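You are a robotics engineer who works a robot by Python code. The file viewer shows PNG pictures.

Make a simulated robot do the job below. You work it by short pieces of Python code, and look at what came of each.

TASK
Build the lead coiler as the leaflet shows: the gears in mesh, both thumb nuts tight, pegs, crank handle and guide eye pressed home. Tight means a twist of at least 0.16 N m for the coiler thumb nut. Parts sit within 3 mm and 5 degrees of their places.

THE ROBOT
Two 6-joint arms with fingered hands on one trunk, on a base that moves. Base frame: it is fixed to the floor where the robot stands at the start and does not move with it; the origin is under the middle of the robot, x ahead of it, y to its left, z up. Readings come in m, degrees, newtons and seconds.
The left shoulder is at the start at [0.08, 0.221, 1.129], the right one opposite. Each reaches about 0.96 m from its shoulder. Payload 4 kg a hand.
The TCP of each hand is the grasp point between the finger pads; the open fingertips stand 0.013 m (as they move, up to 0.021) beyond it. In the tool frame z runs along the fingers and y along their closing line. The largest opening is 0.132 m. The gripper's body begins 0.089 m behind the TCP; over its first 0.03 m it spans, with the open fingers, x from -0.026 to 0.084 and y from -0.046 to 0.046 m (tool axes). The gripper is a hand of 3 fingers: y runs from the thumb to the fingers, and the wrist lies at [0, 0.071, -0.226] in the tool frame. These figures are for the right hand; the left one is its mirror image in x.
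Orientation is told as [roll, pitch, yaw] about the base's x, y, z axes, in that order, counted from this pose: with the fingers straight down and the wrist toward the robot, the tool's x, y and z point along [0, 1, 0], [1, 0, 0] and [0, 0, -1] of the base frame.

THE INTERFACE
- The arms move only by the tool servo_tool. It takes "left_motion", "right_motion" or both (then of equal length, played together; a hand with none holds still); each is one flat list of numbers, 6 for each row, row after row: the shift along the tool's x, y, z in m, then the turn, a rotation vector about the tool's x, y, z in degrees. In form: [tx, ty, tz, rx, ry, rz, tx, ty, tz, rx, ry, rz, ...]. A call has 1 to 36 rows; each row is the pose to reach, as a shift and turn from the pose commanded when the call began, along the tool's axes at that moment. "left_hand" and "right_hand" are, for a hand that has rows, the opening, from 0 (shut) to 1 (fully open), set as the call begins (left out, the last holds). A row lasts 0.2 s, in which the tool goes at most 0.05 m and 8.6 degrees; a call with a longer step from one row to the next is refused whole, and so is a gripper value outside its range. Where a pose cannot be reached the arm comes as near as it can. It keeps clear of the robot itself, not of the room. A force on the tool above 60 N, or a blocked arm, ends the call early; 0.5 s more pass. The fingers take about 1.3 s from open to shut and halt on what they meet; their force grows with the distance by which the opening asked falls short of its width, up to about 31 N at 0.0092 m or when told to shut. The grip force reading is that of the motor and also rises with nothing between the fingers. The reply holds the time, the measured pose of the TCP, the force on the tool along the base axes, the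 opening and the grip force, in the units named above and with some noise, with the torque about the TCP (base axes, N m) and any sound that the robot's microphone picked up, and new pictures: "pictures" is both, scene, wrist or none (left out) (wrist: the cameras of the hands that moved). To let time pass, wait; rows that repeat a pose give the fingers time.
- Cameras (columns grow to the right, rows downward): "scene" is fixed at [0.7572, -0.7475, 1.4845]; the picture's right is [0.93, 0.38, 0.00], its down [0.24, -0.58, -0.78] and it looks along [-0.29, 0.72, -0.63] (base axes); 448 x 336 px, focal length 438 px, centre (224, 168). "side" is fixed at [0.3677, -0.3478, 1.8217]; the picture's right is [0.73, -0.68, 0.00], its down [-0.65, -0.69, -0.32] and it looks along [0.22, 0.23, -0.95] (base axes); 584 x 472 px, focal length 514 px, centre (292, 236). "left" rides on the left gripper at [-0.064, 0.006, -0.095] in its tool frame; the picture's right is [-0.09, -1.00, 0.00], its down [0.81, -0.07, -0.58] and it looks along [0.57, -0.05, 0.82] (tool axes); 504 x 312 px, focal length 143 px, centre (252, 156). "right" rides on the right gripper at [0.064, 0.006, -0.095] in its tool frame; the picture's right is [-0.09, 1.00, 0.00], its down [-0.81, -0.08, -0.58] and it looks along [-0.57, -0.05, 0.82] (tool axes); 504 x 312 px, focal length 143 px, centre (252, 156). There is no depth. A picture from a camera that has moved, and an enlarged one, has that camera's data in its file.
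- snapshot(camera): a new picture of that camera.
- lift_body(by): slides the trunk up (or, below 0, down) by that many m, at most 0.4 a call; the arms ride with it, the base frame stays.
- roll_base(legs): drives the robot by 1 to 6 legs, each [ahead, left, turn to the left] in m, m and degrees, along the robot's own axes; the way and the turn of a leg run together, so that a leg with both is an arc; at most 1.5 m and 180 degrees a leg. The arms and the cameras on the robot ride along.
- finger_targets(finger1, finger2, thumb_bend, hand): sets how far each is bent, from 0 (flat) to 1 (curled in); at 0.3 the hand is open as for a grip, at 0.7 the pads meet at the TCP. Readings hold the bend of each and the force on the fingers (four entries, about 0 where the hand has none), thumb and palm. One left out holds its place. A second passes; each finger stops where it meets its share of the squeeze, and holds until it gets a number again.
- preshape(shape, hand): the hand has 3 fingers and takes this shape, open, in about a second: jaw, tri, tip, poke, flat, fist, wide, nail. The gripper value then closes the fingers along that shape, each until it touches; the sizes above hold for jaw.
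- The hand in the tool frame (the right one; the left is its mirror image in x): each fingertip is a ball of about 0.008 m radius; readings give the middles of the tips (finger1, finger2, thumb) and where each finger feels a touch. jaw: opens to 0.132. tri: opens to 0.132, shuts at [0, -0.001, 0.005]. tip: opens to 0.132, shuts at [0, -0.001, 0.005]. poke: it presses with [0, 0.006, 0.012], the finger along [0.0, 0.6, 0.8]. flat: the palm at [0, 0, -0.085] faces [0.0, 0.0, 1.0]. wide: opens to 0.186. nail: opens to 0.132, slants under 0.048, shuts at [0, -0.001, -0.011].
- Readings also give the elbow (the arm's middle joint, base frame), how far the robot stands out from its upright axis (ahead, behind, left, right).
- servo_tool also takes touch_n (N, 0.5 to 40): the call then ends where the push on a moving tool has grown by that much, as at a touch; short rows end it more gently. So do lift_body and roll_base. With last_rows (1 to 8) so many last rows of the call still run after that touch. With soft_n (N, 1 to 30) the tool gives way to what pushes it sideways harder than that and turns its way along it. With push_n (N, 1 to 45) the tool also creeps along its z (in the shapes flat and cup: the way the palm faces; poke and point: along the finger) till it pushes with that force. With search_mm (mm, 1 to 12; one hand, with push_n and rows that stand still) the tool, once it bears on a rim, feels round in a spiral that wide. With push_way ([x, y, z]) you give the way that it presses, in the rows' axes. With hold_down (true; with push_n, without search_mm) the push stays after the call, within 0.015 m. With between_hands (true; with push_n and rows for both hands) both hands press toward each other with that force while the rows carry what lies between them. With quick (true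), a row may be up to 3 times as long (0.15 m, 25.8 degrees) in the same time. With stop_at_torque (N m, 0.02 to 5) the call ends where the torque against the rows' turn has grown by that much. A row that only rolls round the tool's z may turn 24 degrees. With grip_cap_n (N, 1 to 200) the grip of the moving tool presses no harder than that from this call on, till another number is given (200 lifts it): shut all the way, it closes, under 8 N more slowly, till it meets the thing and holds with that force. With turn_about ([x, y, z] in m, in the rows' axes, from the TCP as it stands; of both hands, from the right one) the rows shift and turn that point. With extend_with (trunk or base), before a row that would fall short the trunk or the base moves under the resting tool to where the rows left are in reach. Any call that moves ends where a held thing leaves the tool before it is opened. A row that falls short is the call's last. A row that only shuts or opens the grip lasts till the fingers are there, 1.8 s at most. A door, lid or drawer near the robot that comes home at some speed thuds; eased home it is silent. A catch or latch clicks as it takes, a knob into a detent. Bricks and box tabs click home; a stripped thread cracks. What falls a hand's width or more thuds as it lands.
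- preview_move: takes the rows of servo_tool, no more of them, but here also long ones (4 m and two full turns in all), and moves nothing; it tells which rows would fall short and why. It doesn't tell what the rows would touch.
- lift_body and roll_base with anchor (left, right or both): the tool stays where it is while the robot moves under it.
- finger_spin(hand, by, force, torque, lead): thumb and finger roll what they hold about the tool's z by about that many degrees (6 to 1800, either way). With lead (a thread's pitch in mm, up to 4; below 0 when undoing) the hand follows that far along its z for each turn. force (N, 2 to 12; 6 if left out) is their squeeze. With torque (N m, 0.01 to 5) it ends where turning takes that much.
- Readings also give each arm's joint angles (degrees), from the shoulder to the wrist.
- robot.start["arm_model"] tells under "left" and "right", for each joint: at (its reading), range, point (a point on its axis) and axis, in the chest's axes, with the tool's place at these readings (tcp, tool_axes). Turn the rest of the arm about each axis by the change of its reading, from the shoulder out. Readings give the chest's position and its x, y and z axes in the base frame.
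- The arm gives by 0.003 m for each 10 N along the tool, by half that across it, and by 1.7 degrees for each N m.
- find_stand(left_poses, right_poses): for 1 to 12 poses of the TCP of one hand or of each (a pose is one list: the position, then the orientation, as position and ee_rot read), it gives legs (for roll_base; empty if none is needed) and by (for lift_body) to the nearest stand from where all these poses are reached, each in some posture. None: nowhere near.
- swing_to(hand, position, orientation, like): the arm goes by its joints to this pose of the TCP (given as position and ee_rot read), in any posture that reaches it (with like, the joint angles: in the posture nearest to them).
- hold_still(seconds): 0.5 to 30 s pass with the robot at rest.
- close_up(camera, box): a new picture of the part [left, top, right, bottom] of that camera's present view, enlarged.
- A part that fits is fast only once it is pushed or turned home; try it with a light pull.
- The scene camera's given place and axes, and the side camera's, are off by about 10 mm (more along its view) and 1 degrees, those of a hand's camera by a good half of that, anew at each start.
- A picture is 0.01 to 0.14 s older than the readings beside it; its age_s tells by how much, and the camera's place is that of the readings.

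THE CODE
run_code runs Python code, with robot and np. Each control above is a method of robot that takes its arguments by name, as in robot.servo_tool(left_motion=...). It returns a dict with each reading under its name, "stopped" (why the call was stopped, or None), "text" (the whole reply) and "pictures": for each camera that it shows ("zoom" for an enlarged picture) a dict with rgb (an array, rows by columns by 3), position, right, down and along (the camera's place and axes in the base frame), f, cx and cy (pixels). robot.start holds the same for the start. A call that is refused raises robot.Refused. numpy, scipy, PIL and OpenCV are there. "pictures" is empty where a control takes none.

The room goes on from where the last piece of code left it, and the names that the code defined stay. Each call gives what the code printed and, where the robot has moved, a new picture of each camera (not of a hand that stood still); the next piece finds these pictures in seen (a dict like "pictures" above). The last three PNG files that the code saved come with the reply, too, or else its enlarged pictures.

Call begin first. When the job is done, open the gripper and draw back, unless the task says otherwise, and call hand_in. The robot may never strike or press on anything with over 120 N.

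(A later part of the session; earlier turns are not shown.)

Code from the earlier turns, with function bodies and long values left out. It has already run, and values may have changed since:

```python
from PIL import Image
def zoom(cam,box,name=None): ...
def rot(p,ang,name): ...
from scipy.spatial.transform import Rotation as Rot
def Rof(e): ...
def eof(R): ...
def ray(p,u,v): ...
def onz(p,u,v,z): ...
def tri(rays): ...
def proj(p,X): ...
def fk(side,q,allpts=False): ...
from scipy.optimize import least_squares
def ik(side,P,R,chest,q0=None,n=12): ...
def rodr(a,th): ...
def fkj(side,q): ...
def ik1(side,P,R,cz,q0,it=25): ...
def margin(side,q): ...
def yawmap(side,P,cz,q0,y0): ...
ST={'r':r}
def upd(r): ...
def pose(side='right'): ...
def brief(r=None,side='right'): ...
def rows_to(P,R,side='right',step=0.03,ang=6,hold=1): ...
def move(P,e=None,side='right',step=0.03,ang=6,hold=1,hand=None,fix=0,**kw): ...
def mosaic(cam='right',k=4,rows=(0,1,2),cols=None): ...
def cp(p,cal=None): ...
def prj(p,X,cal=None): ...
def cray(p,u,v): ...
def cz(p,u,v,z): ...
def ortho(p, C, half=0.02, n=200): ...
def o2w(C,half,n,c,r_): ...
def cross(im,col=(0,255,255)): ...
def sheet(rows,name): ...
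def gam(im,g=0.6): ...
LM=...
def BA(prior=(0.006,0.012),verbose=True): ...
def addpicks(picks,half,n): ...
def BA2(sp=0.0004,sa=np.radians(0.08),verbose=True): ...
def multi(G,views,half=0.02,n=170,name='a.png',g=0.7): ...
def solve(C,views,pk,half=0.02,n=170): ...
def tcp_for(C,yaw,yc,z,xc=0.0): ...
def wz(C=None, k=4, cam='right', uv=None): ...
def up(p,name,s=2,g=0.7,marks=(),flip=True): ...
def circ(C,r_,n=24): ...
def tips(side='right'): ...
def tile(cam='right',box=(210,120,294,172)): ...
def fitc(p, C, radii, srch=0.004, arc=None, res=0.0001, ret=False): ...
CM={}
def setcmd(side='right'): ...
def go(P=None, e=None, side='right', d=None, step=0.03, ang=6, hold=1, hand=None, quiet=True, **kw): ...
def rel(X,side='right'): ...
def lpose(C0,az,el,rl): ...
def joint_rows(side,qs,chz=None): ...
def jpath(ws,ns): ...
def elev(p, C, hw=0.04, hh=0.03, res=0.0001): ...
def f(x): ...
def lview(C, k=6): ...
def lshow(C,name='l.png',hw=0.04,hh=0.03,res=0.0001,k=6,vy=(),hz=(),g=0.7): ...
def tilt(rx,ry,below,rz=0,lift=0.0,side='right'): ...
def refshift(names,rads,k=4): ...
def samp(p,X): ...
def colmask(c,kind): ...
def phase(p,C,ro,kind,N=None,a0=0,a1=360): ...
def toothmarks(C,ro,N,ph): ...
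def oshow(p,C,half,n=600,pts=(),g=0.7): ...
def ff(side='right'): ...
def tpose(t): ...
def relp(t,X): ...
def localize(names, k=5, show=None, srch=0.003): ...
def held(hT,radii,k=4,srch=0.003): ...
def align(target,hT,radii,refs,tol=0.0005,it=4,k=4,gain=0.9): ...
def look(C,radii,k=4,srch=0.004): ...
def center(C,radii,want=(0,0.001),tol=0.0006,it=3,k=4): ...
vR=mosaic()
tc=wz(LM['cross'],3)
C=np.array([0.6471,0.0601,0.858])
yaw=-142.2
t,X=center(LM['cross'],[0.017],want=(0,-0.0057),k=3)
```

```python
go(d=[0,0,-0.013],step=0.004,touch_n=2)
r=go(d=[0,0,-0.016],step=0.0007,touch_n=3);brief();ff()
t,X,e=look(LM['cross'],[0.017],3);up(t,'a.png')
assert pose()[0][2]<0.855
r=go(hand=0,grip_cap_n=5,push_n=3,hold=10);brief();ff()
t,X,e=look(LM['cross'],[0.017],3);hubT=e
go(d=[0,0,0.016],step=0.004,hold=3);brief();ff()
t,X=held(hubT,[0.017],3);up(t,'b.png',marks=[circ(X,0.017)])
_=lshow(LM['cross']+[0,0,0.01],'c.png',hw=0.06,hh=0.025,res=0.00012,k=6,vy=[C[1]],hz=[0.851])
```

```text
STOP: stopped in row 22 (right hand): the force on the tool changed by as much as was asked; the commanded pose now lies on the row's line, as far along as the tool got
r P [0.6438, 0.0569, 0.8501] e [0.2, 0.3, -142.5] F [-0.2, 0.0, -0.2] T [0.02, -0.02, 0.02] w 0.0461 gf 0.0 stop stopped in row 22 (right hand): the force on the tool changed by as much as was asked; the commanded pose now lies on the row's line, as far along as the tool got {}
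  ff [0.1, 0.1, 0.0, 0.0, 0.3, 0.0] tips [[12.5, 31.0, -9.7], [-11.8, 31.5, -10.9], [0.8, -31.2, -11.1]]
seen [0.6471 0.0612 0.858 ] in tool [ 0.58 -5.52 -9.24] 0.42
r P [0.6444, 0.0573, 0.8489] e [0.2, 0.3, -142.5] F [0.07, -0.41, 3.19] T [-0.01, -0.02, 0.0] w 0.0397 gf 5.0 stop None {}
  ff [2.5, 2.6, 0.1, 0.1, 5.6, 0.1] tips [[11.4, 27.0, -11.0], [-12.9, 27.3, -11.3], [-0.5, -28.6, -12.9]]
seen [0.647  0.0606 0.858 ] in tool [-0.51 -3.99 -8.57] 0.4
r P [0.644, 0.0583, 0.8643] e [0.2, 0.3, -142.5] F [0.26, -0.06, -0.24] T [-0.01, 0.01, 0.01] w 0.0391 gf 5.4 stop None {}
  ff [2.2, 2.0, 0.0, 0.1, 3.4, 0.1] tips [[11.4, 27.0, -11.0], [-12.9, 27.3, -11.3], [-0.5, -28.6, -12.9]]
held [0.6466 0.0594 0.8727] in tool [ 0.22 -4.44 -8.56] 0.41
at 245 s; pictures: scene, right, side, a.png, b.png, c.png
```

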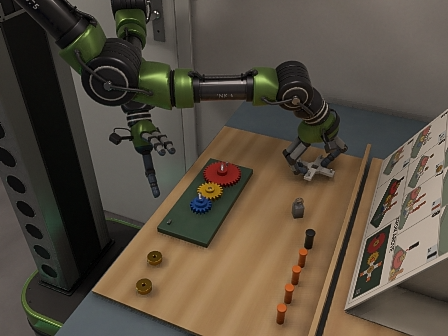

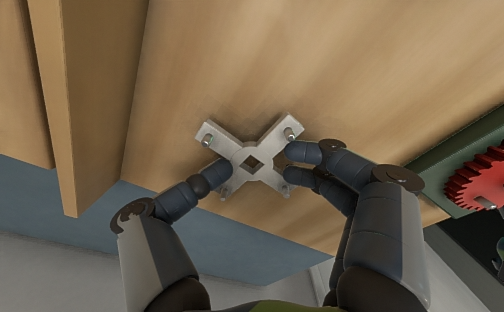

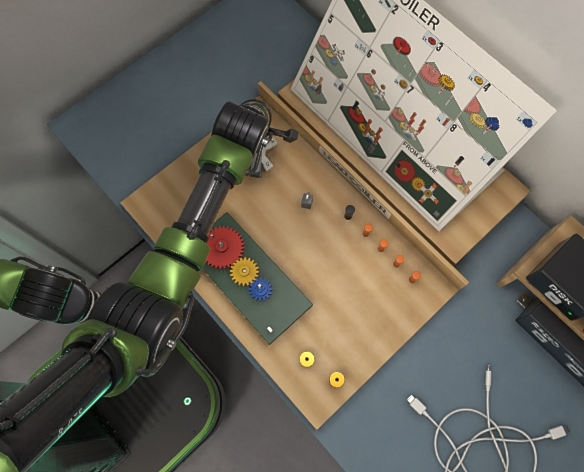

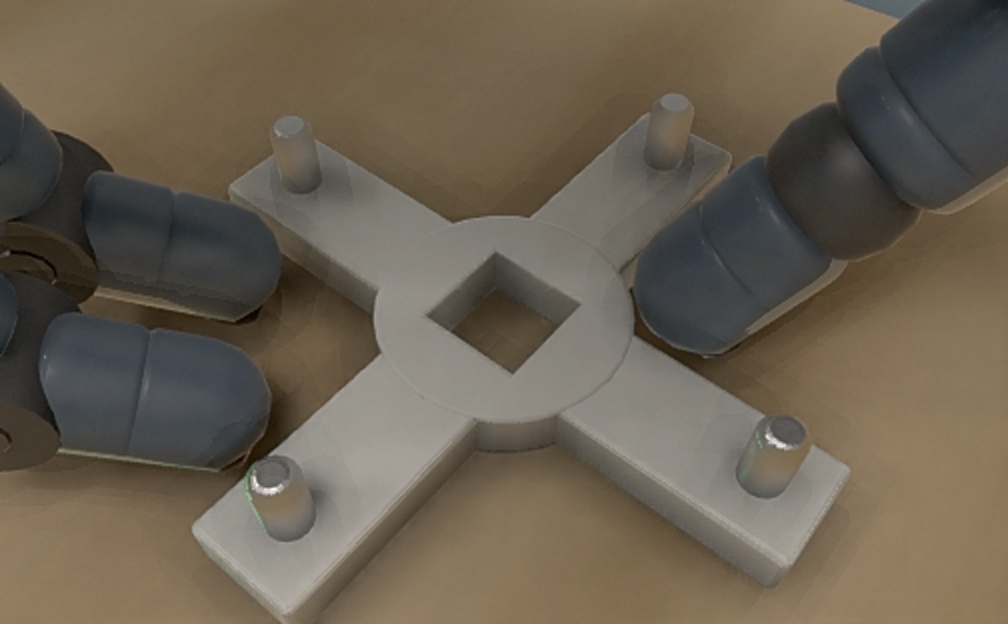

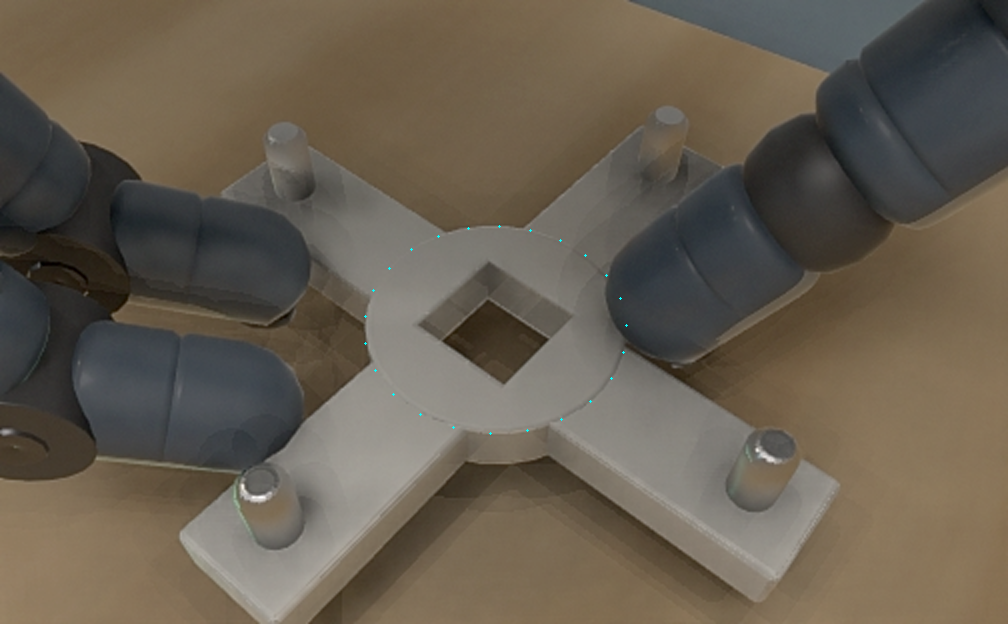

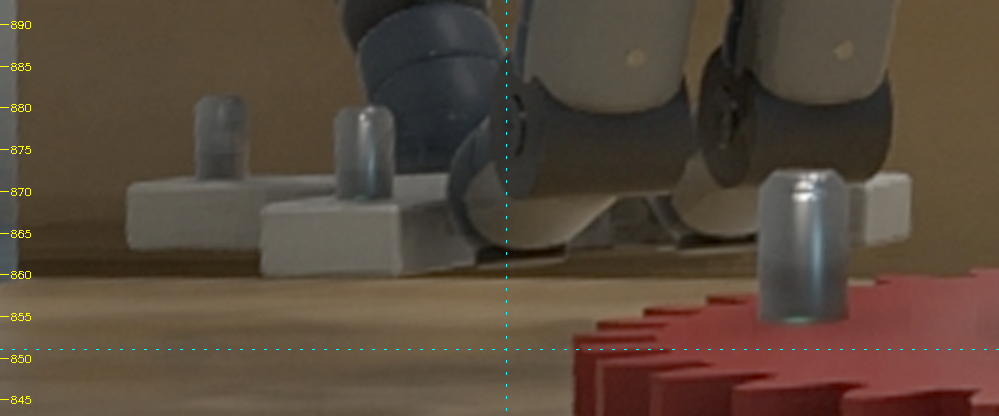

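```python
hubT=relp(t,X)
go(d=[0,0,0.07],step=0.008);brief();ff()
yaw=-132.5;R=Rof([0,0,yaw]);P=LM['axB']-R@hubT;P[2]=0.935
go(P,[0,0,yaw],step=0.015,hold=2);brief();ff()
P[2]=0.913;go(P,step=0.005,hold=3);brief();ff()
def crosspose(C,ang,k=3,show=None):
    t=wz(C,k);uv=[];M=[]
    for i in range(4):
        a=np.radians(ang+90*i);Q=C+[0.038*np.cos(a),0.038*np.sin(a),0.010]
        X,s=fitc(t,Q,[0.0019],srch=0.003,ret=True);uv.append(prj(t,X));M.append([0.038*np.cos(np.pi/2*i),0.038*np.sin(np.pi/2*i),0.010])
    M=np.array(M);uv=np.array(uv)
    f=lambda x:(prj(t,x[:3]+M@Rot.from_euler('zxy',x[3:],degrees=True).as_matrix().T)-uv).ravel()
    s=least_squares(f,np.r_[C,ang,0,0],x_scale=[1e-3]*3+[1]*3)
    print('cross',s.x[:3],'yaw,rx,ry',s.x[3:].round(2),'res',np.abs(s.fun).max().round(2),'in tool',(relp(t,s.x[:3])*1000).round(2))
    if show: up(t,show,marks=[cz(t,*u,C[2]+.01) for u in uv]+[circ(s.x[:3],0.017)])
    return t,s.x
t,X=held(hubT,[0.017],3)
t,cx_=crosspose(X,2.5,show='b.png')
sh=localize(['axR','axY'],show='c.png');print('error',(cx_[:3]-sh-LM['axB'])*1000)
_=lshow(LM['axB']+[0,0,0.002],'a.png',hw=0.055,res=0.00011,k=4,vy=[LM['axB'][1]],hz=[LM['axB'][2]],g=0.6)
```

```text
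r P [0.6442, 0.0575, 0.9358] e [0.2, 0.3, -142.5] F [-1.2, 0.0, -0.2] T [-0.03, 0.0, 0.01] w 0.039 gf 4.6 stop None {}
  ff [2.2, 2.2, 0.1, 0.0, 3.3, 0.0] tips [[11.4, 27.0, -11.0], [-12.9, 27.3, -11.3], [-0.5, -28.6, -12.9]]
STOP: stopped in row 6 (right hand): the held thing left the tool; the commanded pose is now the measured one
r P [0.6036, 0.01, 0.9331] e [0.3, 0.1, -140.2] F [-0.4, -0.5, -0.2] T [-0.04, 0.01, -0.02] w 0.0235 gf 0.0 stop stopped in row 6 (right hand): the held thing left the tool; the commanded pose is now the measured one {}
  ff [0.0, 0.0, 0.0, 0.0, 0.0, 0.1] tips [[12.5, 20.0, -11.1], [-12.2, 19.7, -10.0], [0.3, -21.5, -12.4]]
r P [0.4554, -0.1603, 0.9128] e [0.2, 0.2, -140.2] F [-0.49, -0.09, -0.01] T [0.01, 0.02, 0.05] w 0.0001 gf 4.9 stop None {}
  ff [0.1, 0.0, 0.0, 0.0, 0.0, 0.0] tips [[12.1, 4.1, -11.2], [-12.1, 4.0, -10.9], [0.3, -4.8, -12.7]]
held [ 0.4604 -0.1592  0.9207] in tool [ 2.94 -4.89 -8.56] 0.22
cross [ 0.4576 -0.1538  0.9153] yaw,rx,ry [0.41 3.67 1.29] res 4.21 in tool [-3.05 -6.05 -3.06]
  axR [-2.8 -0.2  0. ] 0.43
  axY [0.8 0.3 0. ] 0.29
  frame shift [-1.14  0.6  -0.53]
error [0.3933 2.9856 9.6555]
at 260 s; pictures: scene, right, side, b.png, c.png, a.png
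```

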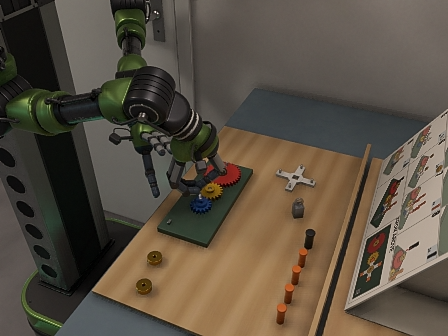

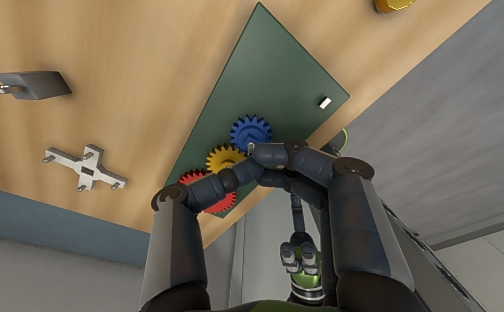

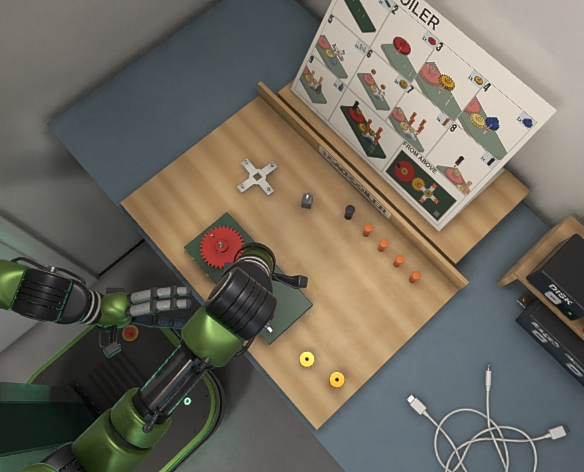

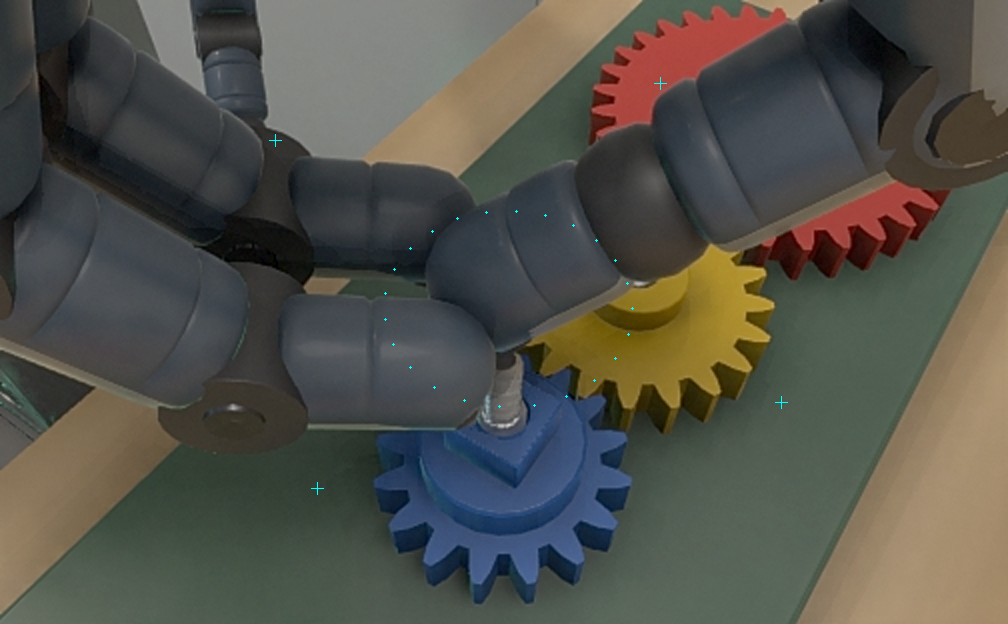

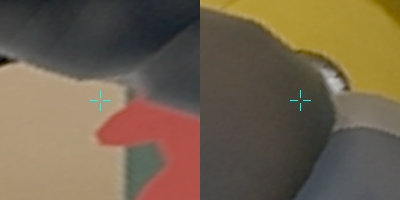

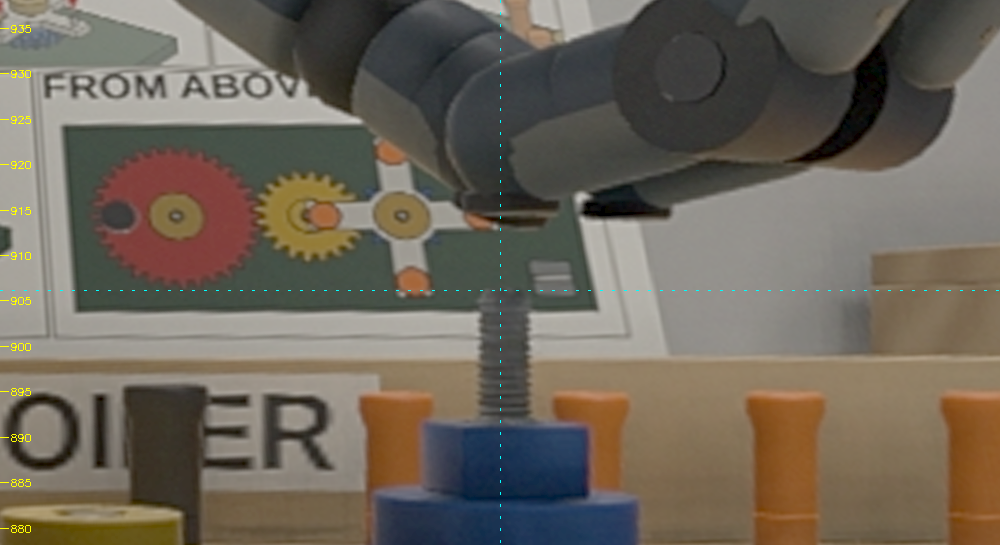

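```python
_go=go
def go(*a,**k):
    r=_go(*a,**k)
    if r['stopped'] and 'as was asked' not in r['stopped'] and 'touch_n' not in k and 'search_mm' not in k and 'stop_at_torque' not in k: raise RuntimeError(r['stopped'])
    if r['stopped'] and 'left the tool' in r['stopped']: raise RuntimeError(r['stopped'])
    return r
go(d=[0,0,0.045],step=0.01,hand=0.4)
go([0.52,-0.13,0.96],[0,0,-100])
upd(robot.preshape(shape='tip',hand='right'))
go([0.53,-0.13,0.925],[0,0,-95],step=0.01,hold=2)
ims=[]
for shp,o in [('tip',1.0),('tip',0.72),('wide',0.52),('jaw',0.72)]:
    if shp!=ST['r']['right_shape']: upd(robot.preshape(shape=shp,hand='right'))
    go(hand=o,hold=5);brief();ff()
    T=tips()
    ims.append(np.hstack([lshow(T[j],None,hw=0.02,hh=0.0125,res=0.0001,k=6,vy=[T[j][1]],hz=[T[j][2]],g=0.55) for j in (2,1)]))
sheet([[i] for i in ims],'a.png')
```

```text
r P [0.5306, -0.1293, 0.9255] e [-0.3, 0.1, -95.1] F [0.13, 0.18, 0.1] T [0.03, -0.01, 0.02] w 0.1304 gf 0.1 stop None {}
  ff [0.0, 0.0, 0.0, 0.0, 0.1, 0.0] tips [[12.3, 74.7, 5.3], [-11.5, 73.6, 4.8], [-0.6, -74.8, 3.9]]
r P [0.5306, -0.1293, 0.9255] e [-0.3, 0.1, -95.1] F [0.12, 0.1, -0.02] T [-0.02, -0.01, 0.03] w 0.0956 gf 0.1 stop None {}
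  ff [0.1, 0.1, 0.1, 0.0, 0.0, 0.0] tips [[12.8, 55.1, 4.8], [-11.8, 56.1, 5.4], [-0.2, -56.0, 4.0]]
r P [0.5306, -0.1293, 0.9255] e [-0.3, 0.1, -95.2] F [0.0, 0.03, 0.01] T [0.0, 0.02, 0.01] w 0.0989 gf 0.0 stop None {}
  ff [0.1, 0.1, 0.0, 0.0, 0.1, 0.1] tips [[11.8, 55.5, 5.9], [-12.5, 56.4, 4.6], [0.6, -58.5, 5.0]]
r P [0.5306, -0.1293, 0.9255] e [-0.3, 0.1, -95.2] F [0.01, 0.1, -0.01] T [-0.02, -0.01, 0.02] w 0.0951 gf 0.1 stop None {}
  ff [0.0, 0.0, 0.0, 0.0, 0.0, 0.0] tips [[12.3, 56.2, 4.5], [-11.8, 54.8, 4.9], [-0.5, -57.0, 4.2]]
at 279 s; pictures: scene, right, side, a.png
```

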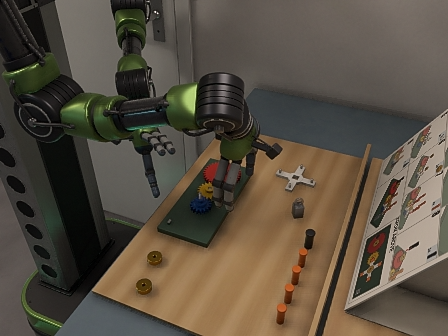

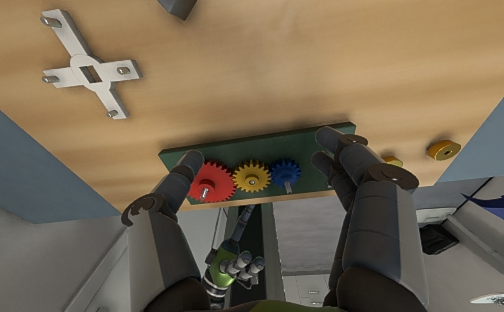

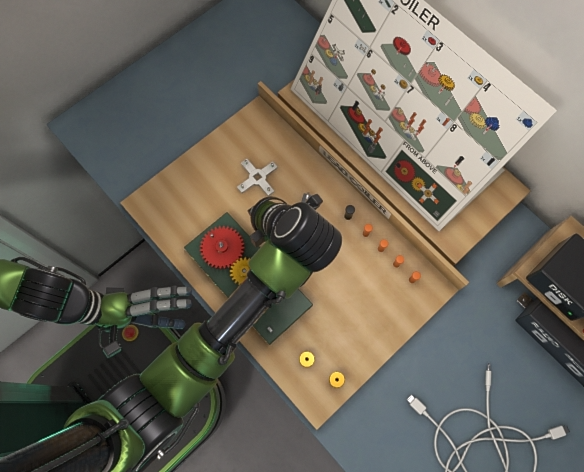

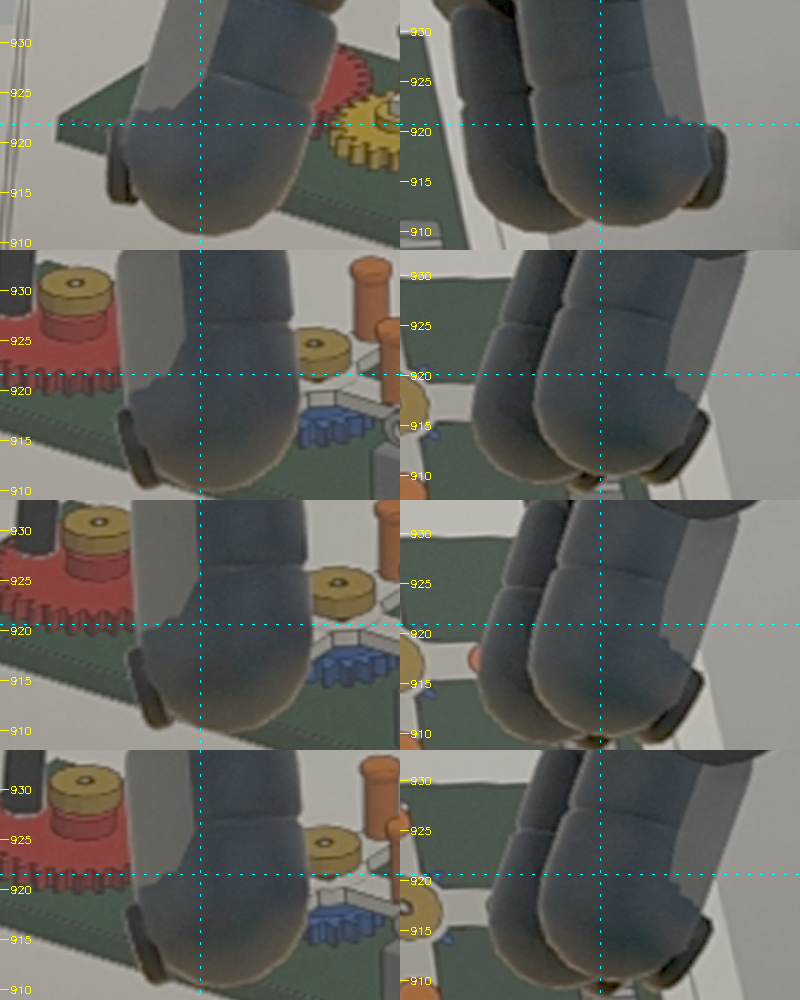

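```python
for z in (0.90,0.925,0.94):
    print(z,ik1('right',np.array([0.458,-0.157,z]),Rof([0,0,-87.5]),1.437,ST['r']['right_joint angles']))
upd(robot.preshape(shape='tip',hand='right'))
go(d=[0,0,0.02],hand=0.85)
go([0.605,0.02,0.945],[0,0,-90],step=0.03)
go([0.605,0.02,0.915],[0,0,-90],step=0.01,hold=3);brief();print(ST['r']['right_joint angles'])
tc=wz(np.array([0.61,0.025,0.858]),3)
Image.fromarray(oshow(tc,np.array([0.61,0.025,0.858]),0.07,700)).save('a.png')
```

```text
0.9 [   1.028     0.6152    0.      106.125    41.6382 -105.0741   98.3984]
0.925 [   1.0281    1.4497    0.      109.4411   42.4672 -108.1496  101.3018]
0.94 [   1.0293    2.083     0.      111.309    43.0542 -109.9828  103.099 ]
r P [0.6057, 0.021, 0.9159] e [-0.2, 0.0, -89.9] F [0.29, 0.23, -0.46] T [-0.03, -0.03, 0.01] w 0.1114 gf 0.0 stop None {}
[-18.0, 27.6, 0.0, 72.0, 37.8, -86.1, 109.9]
at 284 s; pictures: scene, right, side, a.png
```

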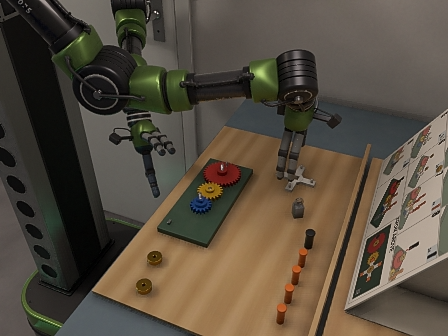

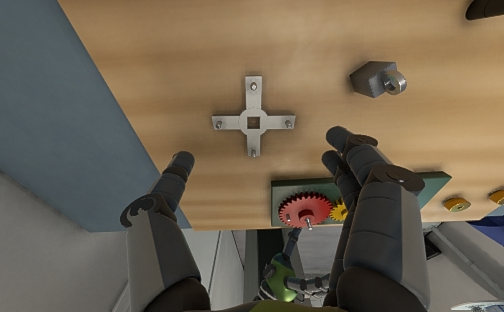

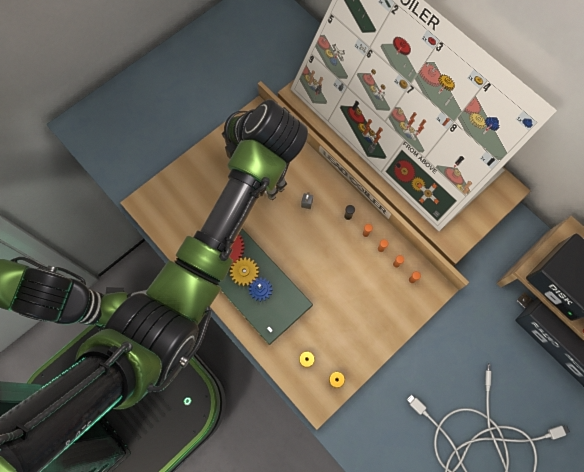

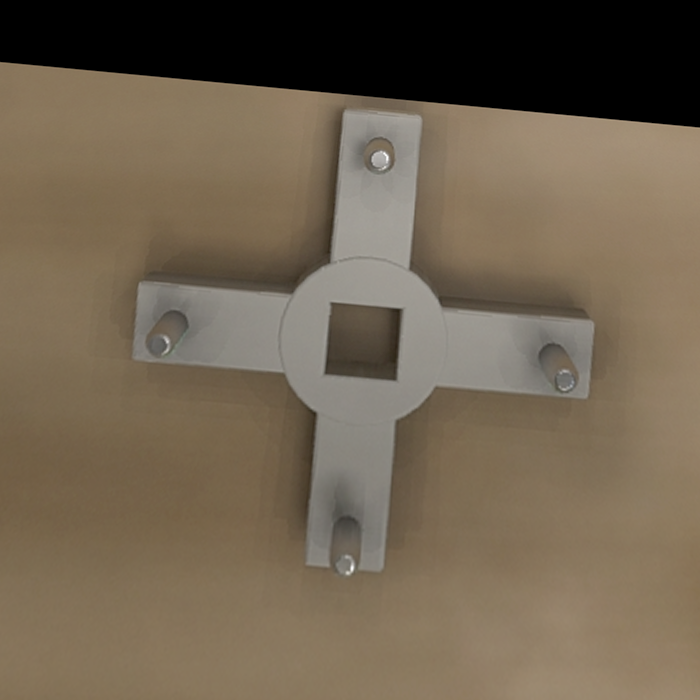

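```python
LM['cross']=np.array([0.6118,0.0223,0.858]);yaw=-94.8
go(tcp_for(LM['cross'],yaw,0.0,0.90),[0,0,yaw],step=0.01,hand=0.78,hold=3)
go(d=[0,0,-0.017],step=0.006,hold=2);brief()
t,X=center(LM['cross'],[0.017],want=(0,0.0),k=3)
go(d=[0,0,-0.012],step=0.004,touch_n=2)
r=go(d=[0,0,-0.012],step=0.0007,touch_n=3);brief();ff()
assert pose()[0][2]<0.869
r=go(hand=0,grip_cap_n=8,push_n=3,hold=10);brief();ff()
t,X,e=look(LM['cross'],[0.017],3);hubT=e;up(t,'a.png')
go(d=[0,0,0.007],step=0.003,hold=2);brief();ff()
for i in range(3):
    t,X=held(hubT,[0.017],3);upd(robot.hold_still(seconds=2));brief();ff()
t,X=held(hubT,[0.017],3);up(t,'b.png')
```

```text
r P [0.6133, 0.0232, 0.8842] e [0.0, 0.0, -94.9] F [0.82, -0.04, 0.05] T [0.0, 0.0, 0.02] w 0.1024 gf 0.1 stop None {}
seen [0.6127 0.0222 0.858 ] in tool [ 1.31  0.72 26.21] 0.5
seen [0.6136 0.0223 0.858 ] in tool [ 1.28 -0.09 25.42] 0.52
seen [0.612  0.0228 0.858 ] in tool [-1.14  0.05 24.55] 0.52
STOP: stopped in row 14 (right hand): the force on the tool changed by as much as was asked; the commanded pose now lies on the row's line, as far along as the tool got
r P [0.6153, 0.023, 0.8671] e [0.0, -0.2, -94.9] F [0.0, 0.0, 1.2] T [-0.08, -0.02, 0.0] w 0.1032 gf 0.1 stop stopped in row 14 (right hand): the force on the tool changed by as much as was asked; the commanded pose now lies on the row's line, as far along as the tool got {}
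  ff [1.2, 0.1, 0.0, 0.0, 0.0, 0.0] tips [[12.2, 59.9, 5.6], [-11.4, 58.8, 4.9], [-0.4, -60.4, 4.1]]
r P [0.6154, 0.0228, 0.8673] e [-0.1, -0.2, -94.9] F [-0.01, -0.37, 2.93] T [-0.13, 0.02, -0.03] w 0.0865 gf 7.8 stop None {}
  ff [3.8, 5.5, 0.0, 0.1, 6.6, 0.0] tips [[11.5, 50.5, 4.6], [-11.4, 51.8, 4.3], [0.4, -52.0, 4.0]]
seen [0.6139 0.022  0.858 ] in tool [-0.4   1.15  6.42] 0.5
r P [0.6159, 0.0229, 0.8721] e [-0.1, 0.0, -94.9] F [-0.47, 0.07, 0.22] T [0.02, 0.01, -0.01] w 0.0861 gf 8.4 stop None {}
  ff [2.9, 4.1, 0.0, 0.0, 6.5, 0.0] tips [[11.5, 50.5, 4.6], [-11.4, 51.8, 4.3], [0.4, -52.0, 4.0]]
held [0.613  0.0211 0.866 ] in tool [-0.41  1.05  6.42] 0.49
r P [0.6159, 0.0231, 0.8726] e [-0.1, 0.0, -94.9] F [-0.11, 0.15, 0.24] T [-0.1, 0.01, -0.03] w 0.07 gf 8.0 stop None {}
  ff [2.6, 6.7, 0.1, 0.0, 6.7, 0.1] tips [[11.4, 39.2, 5.5], [-11.3, 46.9, 5.3], [-0.3, -43.8, 3.3]]
held [0.616  0.0182 0.8665] in tool [2.83 3.9  6.41] 0.25
r P [0.6158, 0.0229, 0.8726] e [-0.1, -0.1, -94.9] F [-0.05, 0.39, 1.12] T [-0.08, 0.02, 0.02] w 0.0688 gf 8.1 stop None {}
  ff [1.9, 7.4, 0.0, 0.0, 7.5, 0.0] tips [[11.7, 37.8, 5.4], [-12.2, 48.4, 5.0], [-0.3, -43.8, 3.3]]
held [0.6159 0.0181 0.8665] in tool [2.83 3.89 6.41] 0.24
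r P [0.6158, 0.0229, 0.8726] e [-0.1, -0.1, -94.9] F [0.23, 0.17, 1.28] T [-0.05, 0.02, -0.01] w 0.0688 gf 8.4 stop None {}
  ff [2.0, 7.4, 0.1, 0.0, 7.5, 0.0] tips [[11.7, 37.8, 5.4], [-12.2, 48.4, 5.0], [-0.3, -43.8, 3.3]]
held [0.6159 0.0181 0.8665] in tool [2.83 3.89 6.41] 0.23
at 302 s; pictures: scene, right, side, a.png, b.png
```

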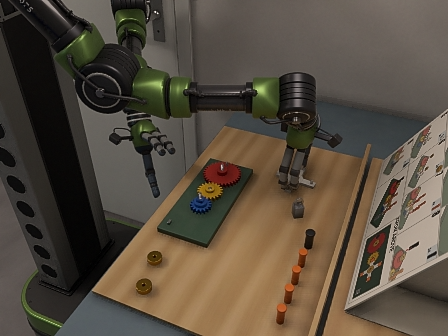

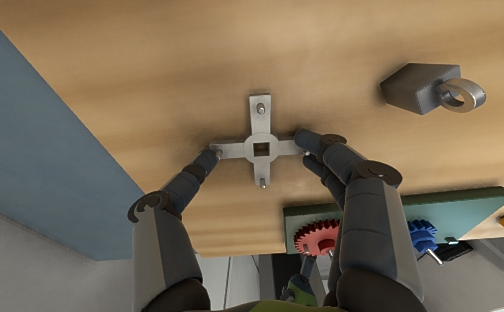

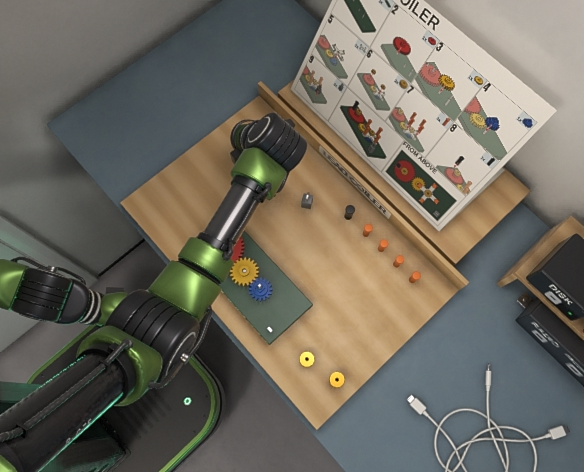

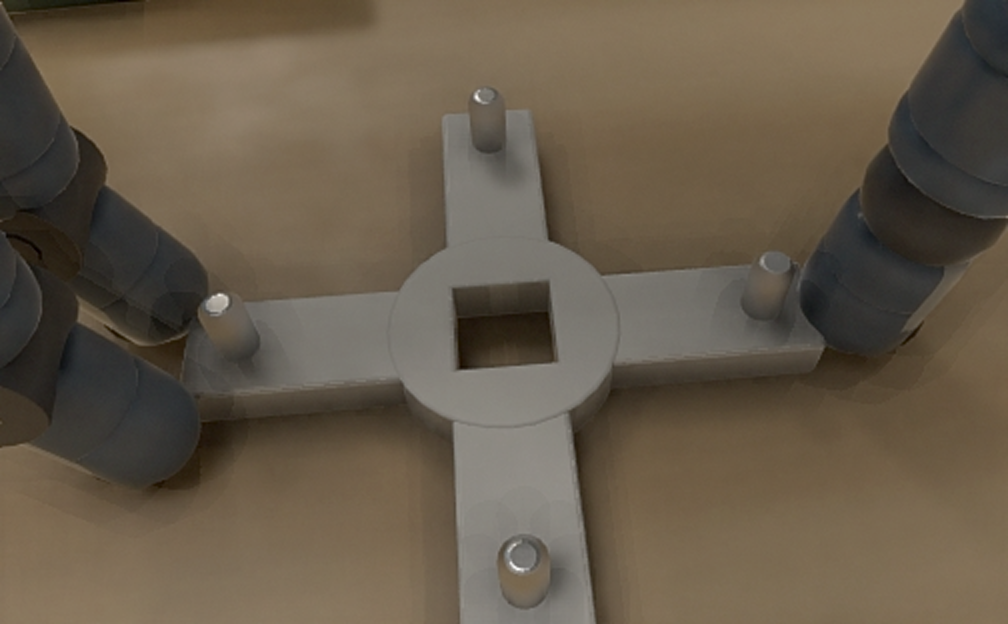

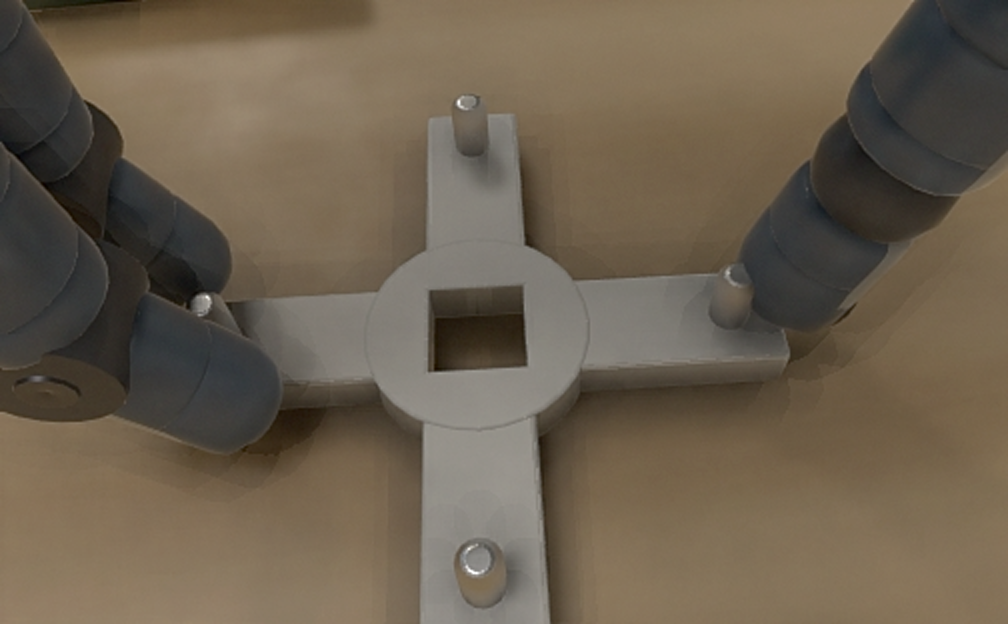

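```python
go(d=[0,0,0.001],hand=0.8,hold=4)
go(d=[0,0,0.035],step=0.008,hold=2)
t,X,e=look(np.array([0.613,0.02,0.858]),[0.017],3)
t,cx_=crosspose(X,-5,show='a.png')
```

```text
OFF by [-2.4 -0.1 -3.1]
seen [0.6162 0.0165 0.858 ] in tool [ 4.1   6.15 49.34] 0.13
cross [0.6179 0.0154 0.8604] yaw,rx,ry [-3.43  0.08 -6.53] res 2.29 in tool [ 5.87  7.15 46.92]
at 306 s; pictures: scene, right, side, a.png
```

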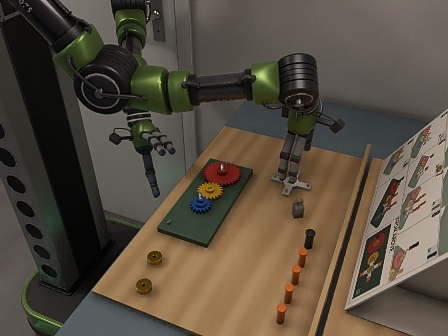

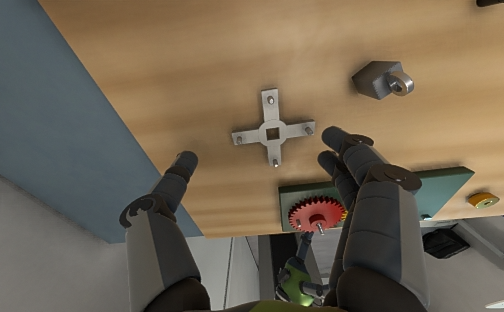

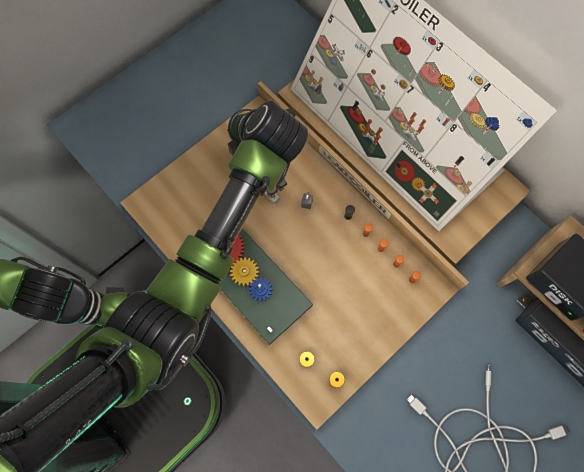

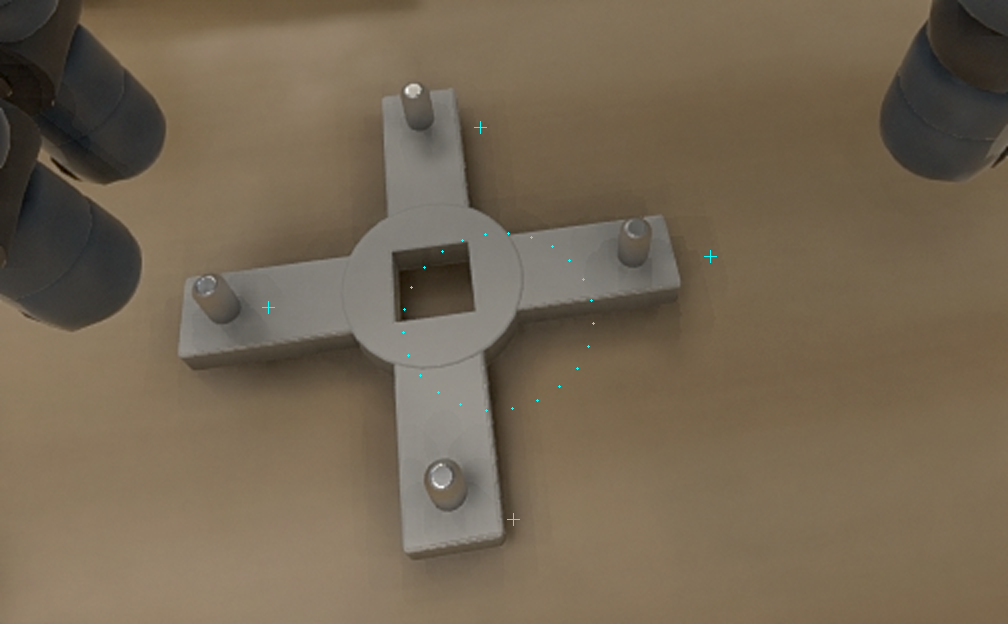

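```python
X=cz(t,(1008-433)/2,(624-285)/2,0.858);print(X)
t,X,e=look(X,[0.017],3)
t,cx_=crosspose(X,-3.5)
LM['cross']=X;yaw=cx_[3]+45-180;print(yaw)
CM['right']=(pose()[0],CM['right'][1])
go(d=[0,0,0.01])
upd(robot.preshape(shape='nail',hand='right'))
go(tcp_for(LM['cross'],yaw,-0.0057,0.90),[0,0,yaw],step=0.01,hand=0.35,hold=3);brief();ff()
go(d=[0,0,-0.026],step=0.006,hold=2);brief()
t,X=center(LM['cross'],[0.017],want=(0,-0.0057),k=3)
up(t,'a.png',marks=[circ(X,0.017)]+list(tips()))
```

```text
[0.6084 0.0043 0.858 ]
seen [0.6076 0.0043 0.858 ] in tool [-3.38 19.03 49.38] 0.55
cross [0.6079 0.004  0.8582] yaw,rx,ry [-1.54 -0.38 -0.16] res 0.55 in tool [-3.08 19.36 49.21]
-136.54431196255078
r P [0.6046, 0.0008, 0.9] e [0.0, -0.1, -136.3] F [0.01, 0.01, 0.01] T [0.03, 0.03, 0.03] w 0.0459 gf 0.1 stop None {}
  ff [0.0, 0.0, 0.1, 0.0, 0.0, 0.0] tips [[12.7, 31.6, -10.5], [-12.0, 30.8, -11.2], [0.3, -32.7, -12.5]]
r P [0.6041, 0.0002, 0.8734] e [0.0, -0.1, -136.3] F [0.06, 0.31, 0.58] T [-0.01, 0.0, 0.0] w 0.0459 gf 0.1 stop None {}
seen [0.6077 0.0037 0.858 ] in tool [-0.12 -6.61 14.29] 0.48
seen [0.6071 0.0053 0.858 ] in tool [-0.47 -5.8  14.55] 0.49
at 312 s; pictures: scene, right, side, a.png
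```

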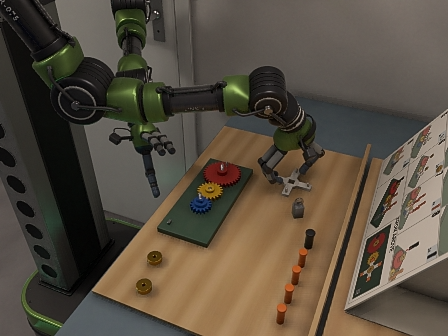

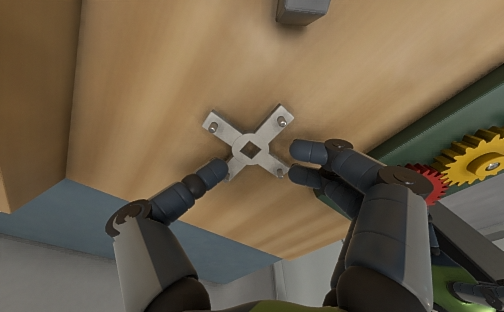

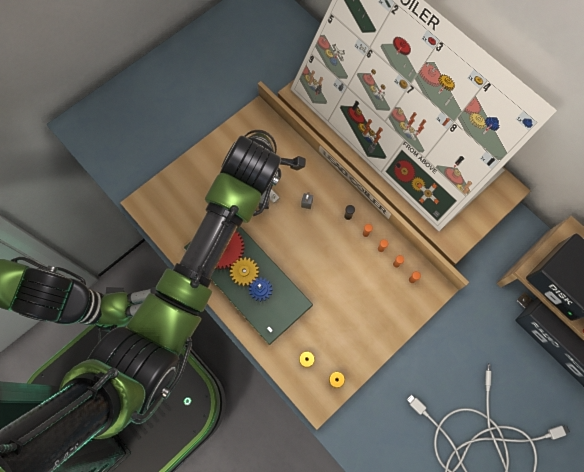

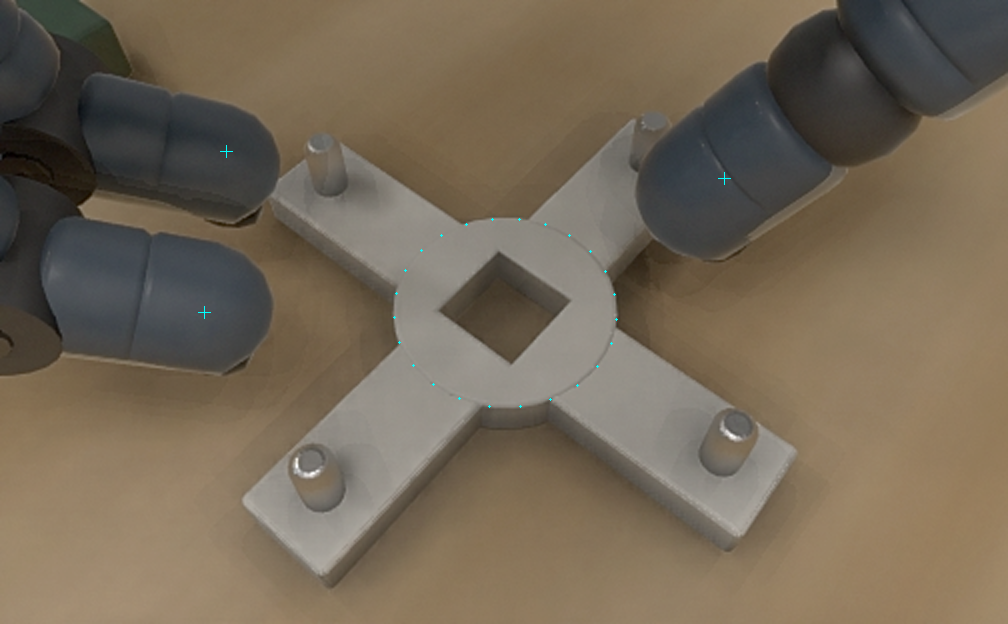

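```python
def path(wps,side='right',hand=None,hold=1,**kw):
    # wps: (P, yaw or R, rows)
    p0,r0=CM[side];pa,ra=p0,r0;rows=[]
    for P,e,n in wps:
        P=np.array(P,float);R=Rof([0,0,e]) if np.ndim(e)==0 else e
        w=Rot.from_matrix(ra.T@R).as_rotvec()
        for k in range(1,n+1):
            pk=pa+(P-pa)*k/n;rk=ra@Rot.from_rotvec(w*k/n).as_matrix()
            rows.append(np.r_[r0.T@(pk-p0),Rot.from_matrix(r0.T@rk).as_rotvec(degrees=True)])
        pa,ra=P,R
    rows+=[rows[-1]]*hold
    a={side+'_motion':np.concatenate(rows).tolist()}
    if hand is not None:a[side+'_hand']=hand
    r=upd(robot.servo_tool(**a,**kw))
    if r['stopped']: setcmd(side);print('STOP:',r['stopped'])
    else: CM[side]=(pa,ra)
    return r
go(d=[0,0,-0.013],step=0.004,touch_n=2)
r=go(d=[0,0,-0.016],step=0.0007,touch_n=3);brief()
assert pose()[0][2]<0.855
r=go(hand=0,grip_cap_n=4,push_n=3,hold=8);brief();ff()
p0=CM['right'][0];z=p0[2]+0.0045;y0=yaw
r=path([(p0+[0,0,0.0045],y0,2),([0.575,-0.01,z],-90,7),([0.575,-0.19,z],-90,9),([0.575,-0.24,z],-136.3,7),([0.575,-0.24,z-0.003],-136.3,2)]);brief();ff()
t,X,e=look(np.array([0.578,-0.237,0.858]),[0.017],3);up(t,'a.png',marks=[circ(X,0.017)])
```

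```text
STOP: stopped in row 18 (right hand): the force on the tool changed by as much as was asked; the commanded pose now lies on the row's line, as far along as the tool got
r P [0.6056, 0.0013, 0.8511] e [0.0, -0.1, -136.3] F [0.0, 0.0, 0.8] T [0.01, 0.0, -0.01] w 0.0459 gf 0.1 stop stopped in row 18 (right hand): the force on the tool changed by as much as was asked; the commanded pose now lies on the row's line, as far along as the tool got {}
r P [0.6054, 0.0008, 0.8512] e [0.0, -0.1, -136.3] F [-0.02, 0.05, 3.13] T [-0.04, 0.0, 0.04] w 0.0395 gf 4.0 stop None {}
  ff [2.1, 2.2, 0.0, 0.0, 4.8, 0.1] tips [[12.2, 27.5, -11.0], [-11.4, 27.7, -10.8], [0.1, -28.7, -13.1]]
r P [0.5749, -0.2409, 0.8532] e [0.0, 0.0, -136.4] F [0.0, -0.4, 5.4] T [0.02, -0.03, 0.03] w 0.038 gf 4.2 stop None {}
  ff [2.3, 2.8, 0.1, 0.0, 5.0, 0.1] tips [[12.7, 26.1, -11.4], [-12.3, 27.5, -12.0], [-0.3, -27.2, -12.7]]
seen [ 0.5745 -0.2358  0.858 ] in tool [-2.16 -4.61 -5.15] 0.36
at 327 s; pictures: scene, right, side, a.png
```

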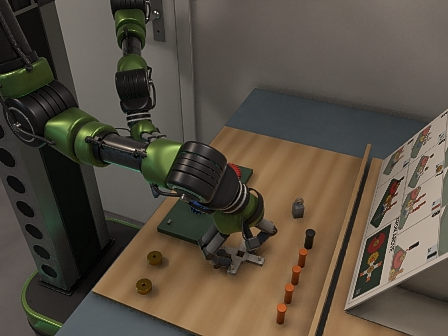

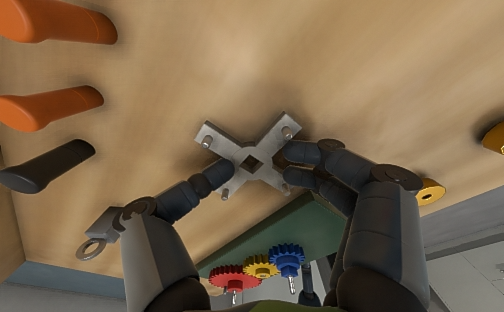

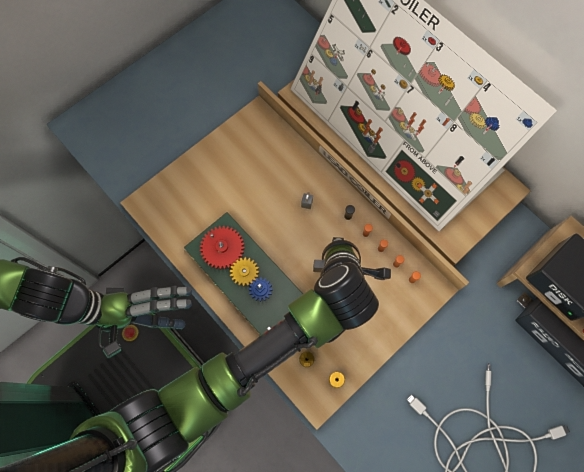

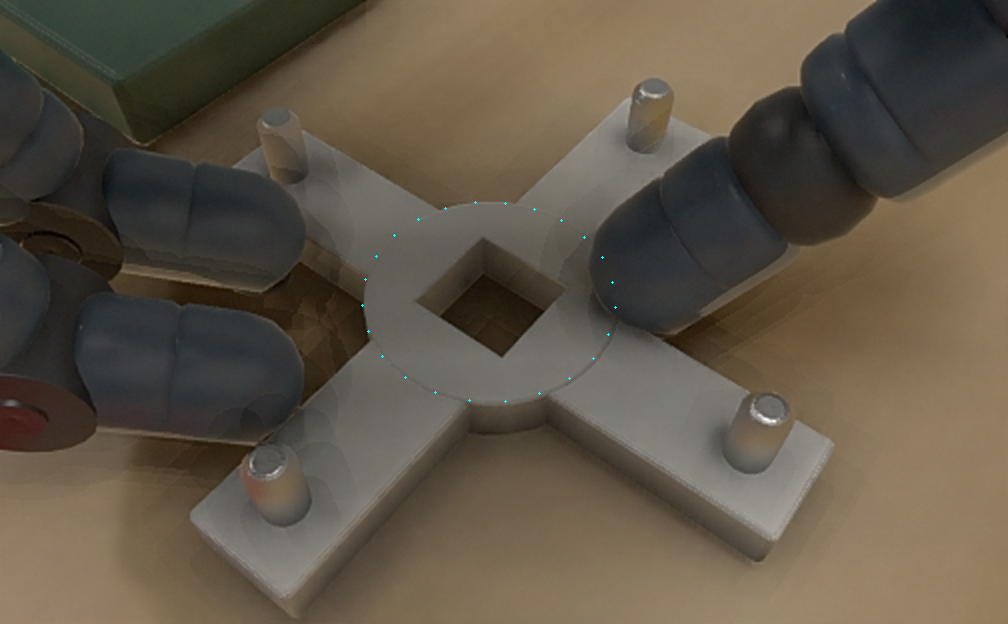

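```python
corner=cz(t,(1008-123)/2,(624-82)/2,0.8657);print('corner',corner,'cross-corner',(X-corner)*1000)
go(d=[0,0,0.002],hand=0.35,hold=4);brief();ff()
t,X=center(X,[0.017],want=(0,-0.0057),k=3)
t,cx_=crosspose(X,-1.5,show='a.png')
```

```text
corner [ 0.5099 -0.2427  0.8657] cross-corner [64.5926  6.9401 -7.7   ]
r P [0.5737, -0.2406, 0.8521] e [-0.1, -0.1, -136.3] F [0.12, 0.14, 0.35] T [0.03, -0.02, -0.01] w 0.0454 gf 0.1 stop None {}
  ff [0.0, 0.0, 0.1, 0.0, 0.0, 0.0] tips [[11.6, 31.6, -11.3], [-12.5, 30.3, -11.2], [0.0, -32.7, -12.1]]
seen [ 0.5756 -0.2373  0.858 ] in tool [-0.51 -3.12 -6.44] 0.45
seen [ 0.5751 -0.2378  0.858 ] in tool [ 0.87 -5.18 -7.52] 0.38
OFF by [-1.0024  1.0589 -2.9   ]
seen [ 0.5752 -0.2375  0.858 ] in tool [-0.45 -5.87 -6.96] 0.44
cross [ 0.5749 -0.2371  0.8577] yaw,rx,ry [ 0.2  -0.    0.32] res 0.93 in tool [-0.95 -5.91 -6.67]
at 330 s; pictures: scene, right, side, a.png
```

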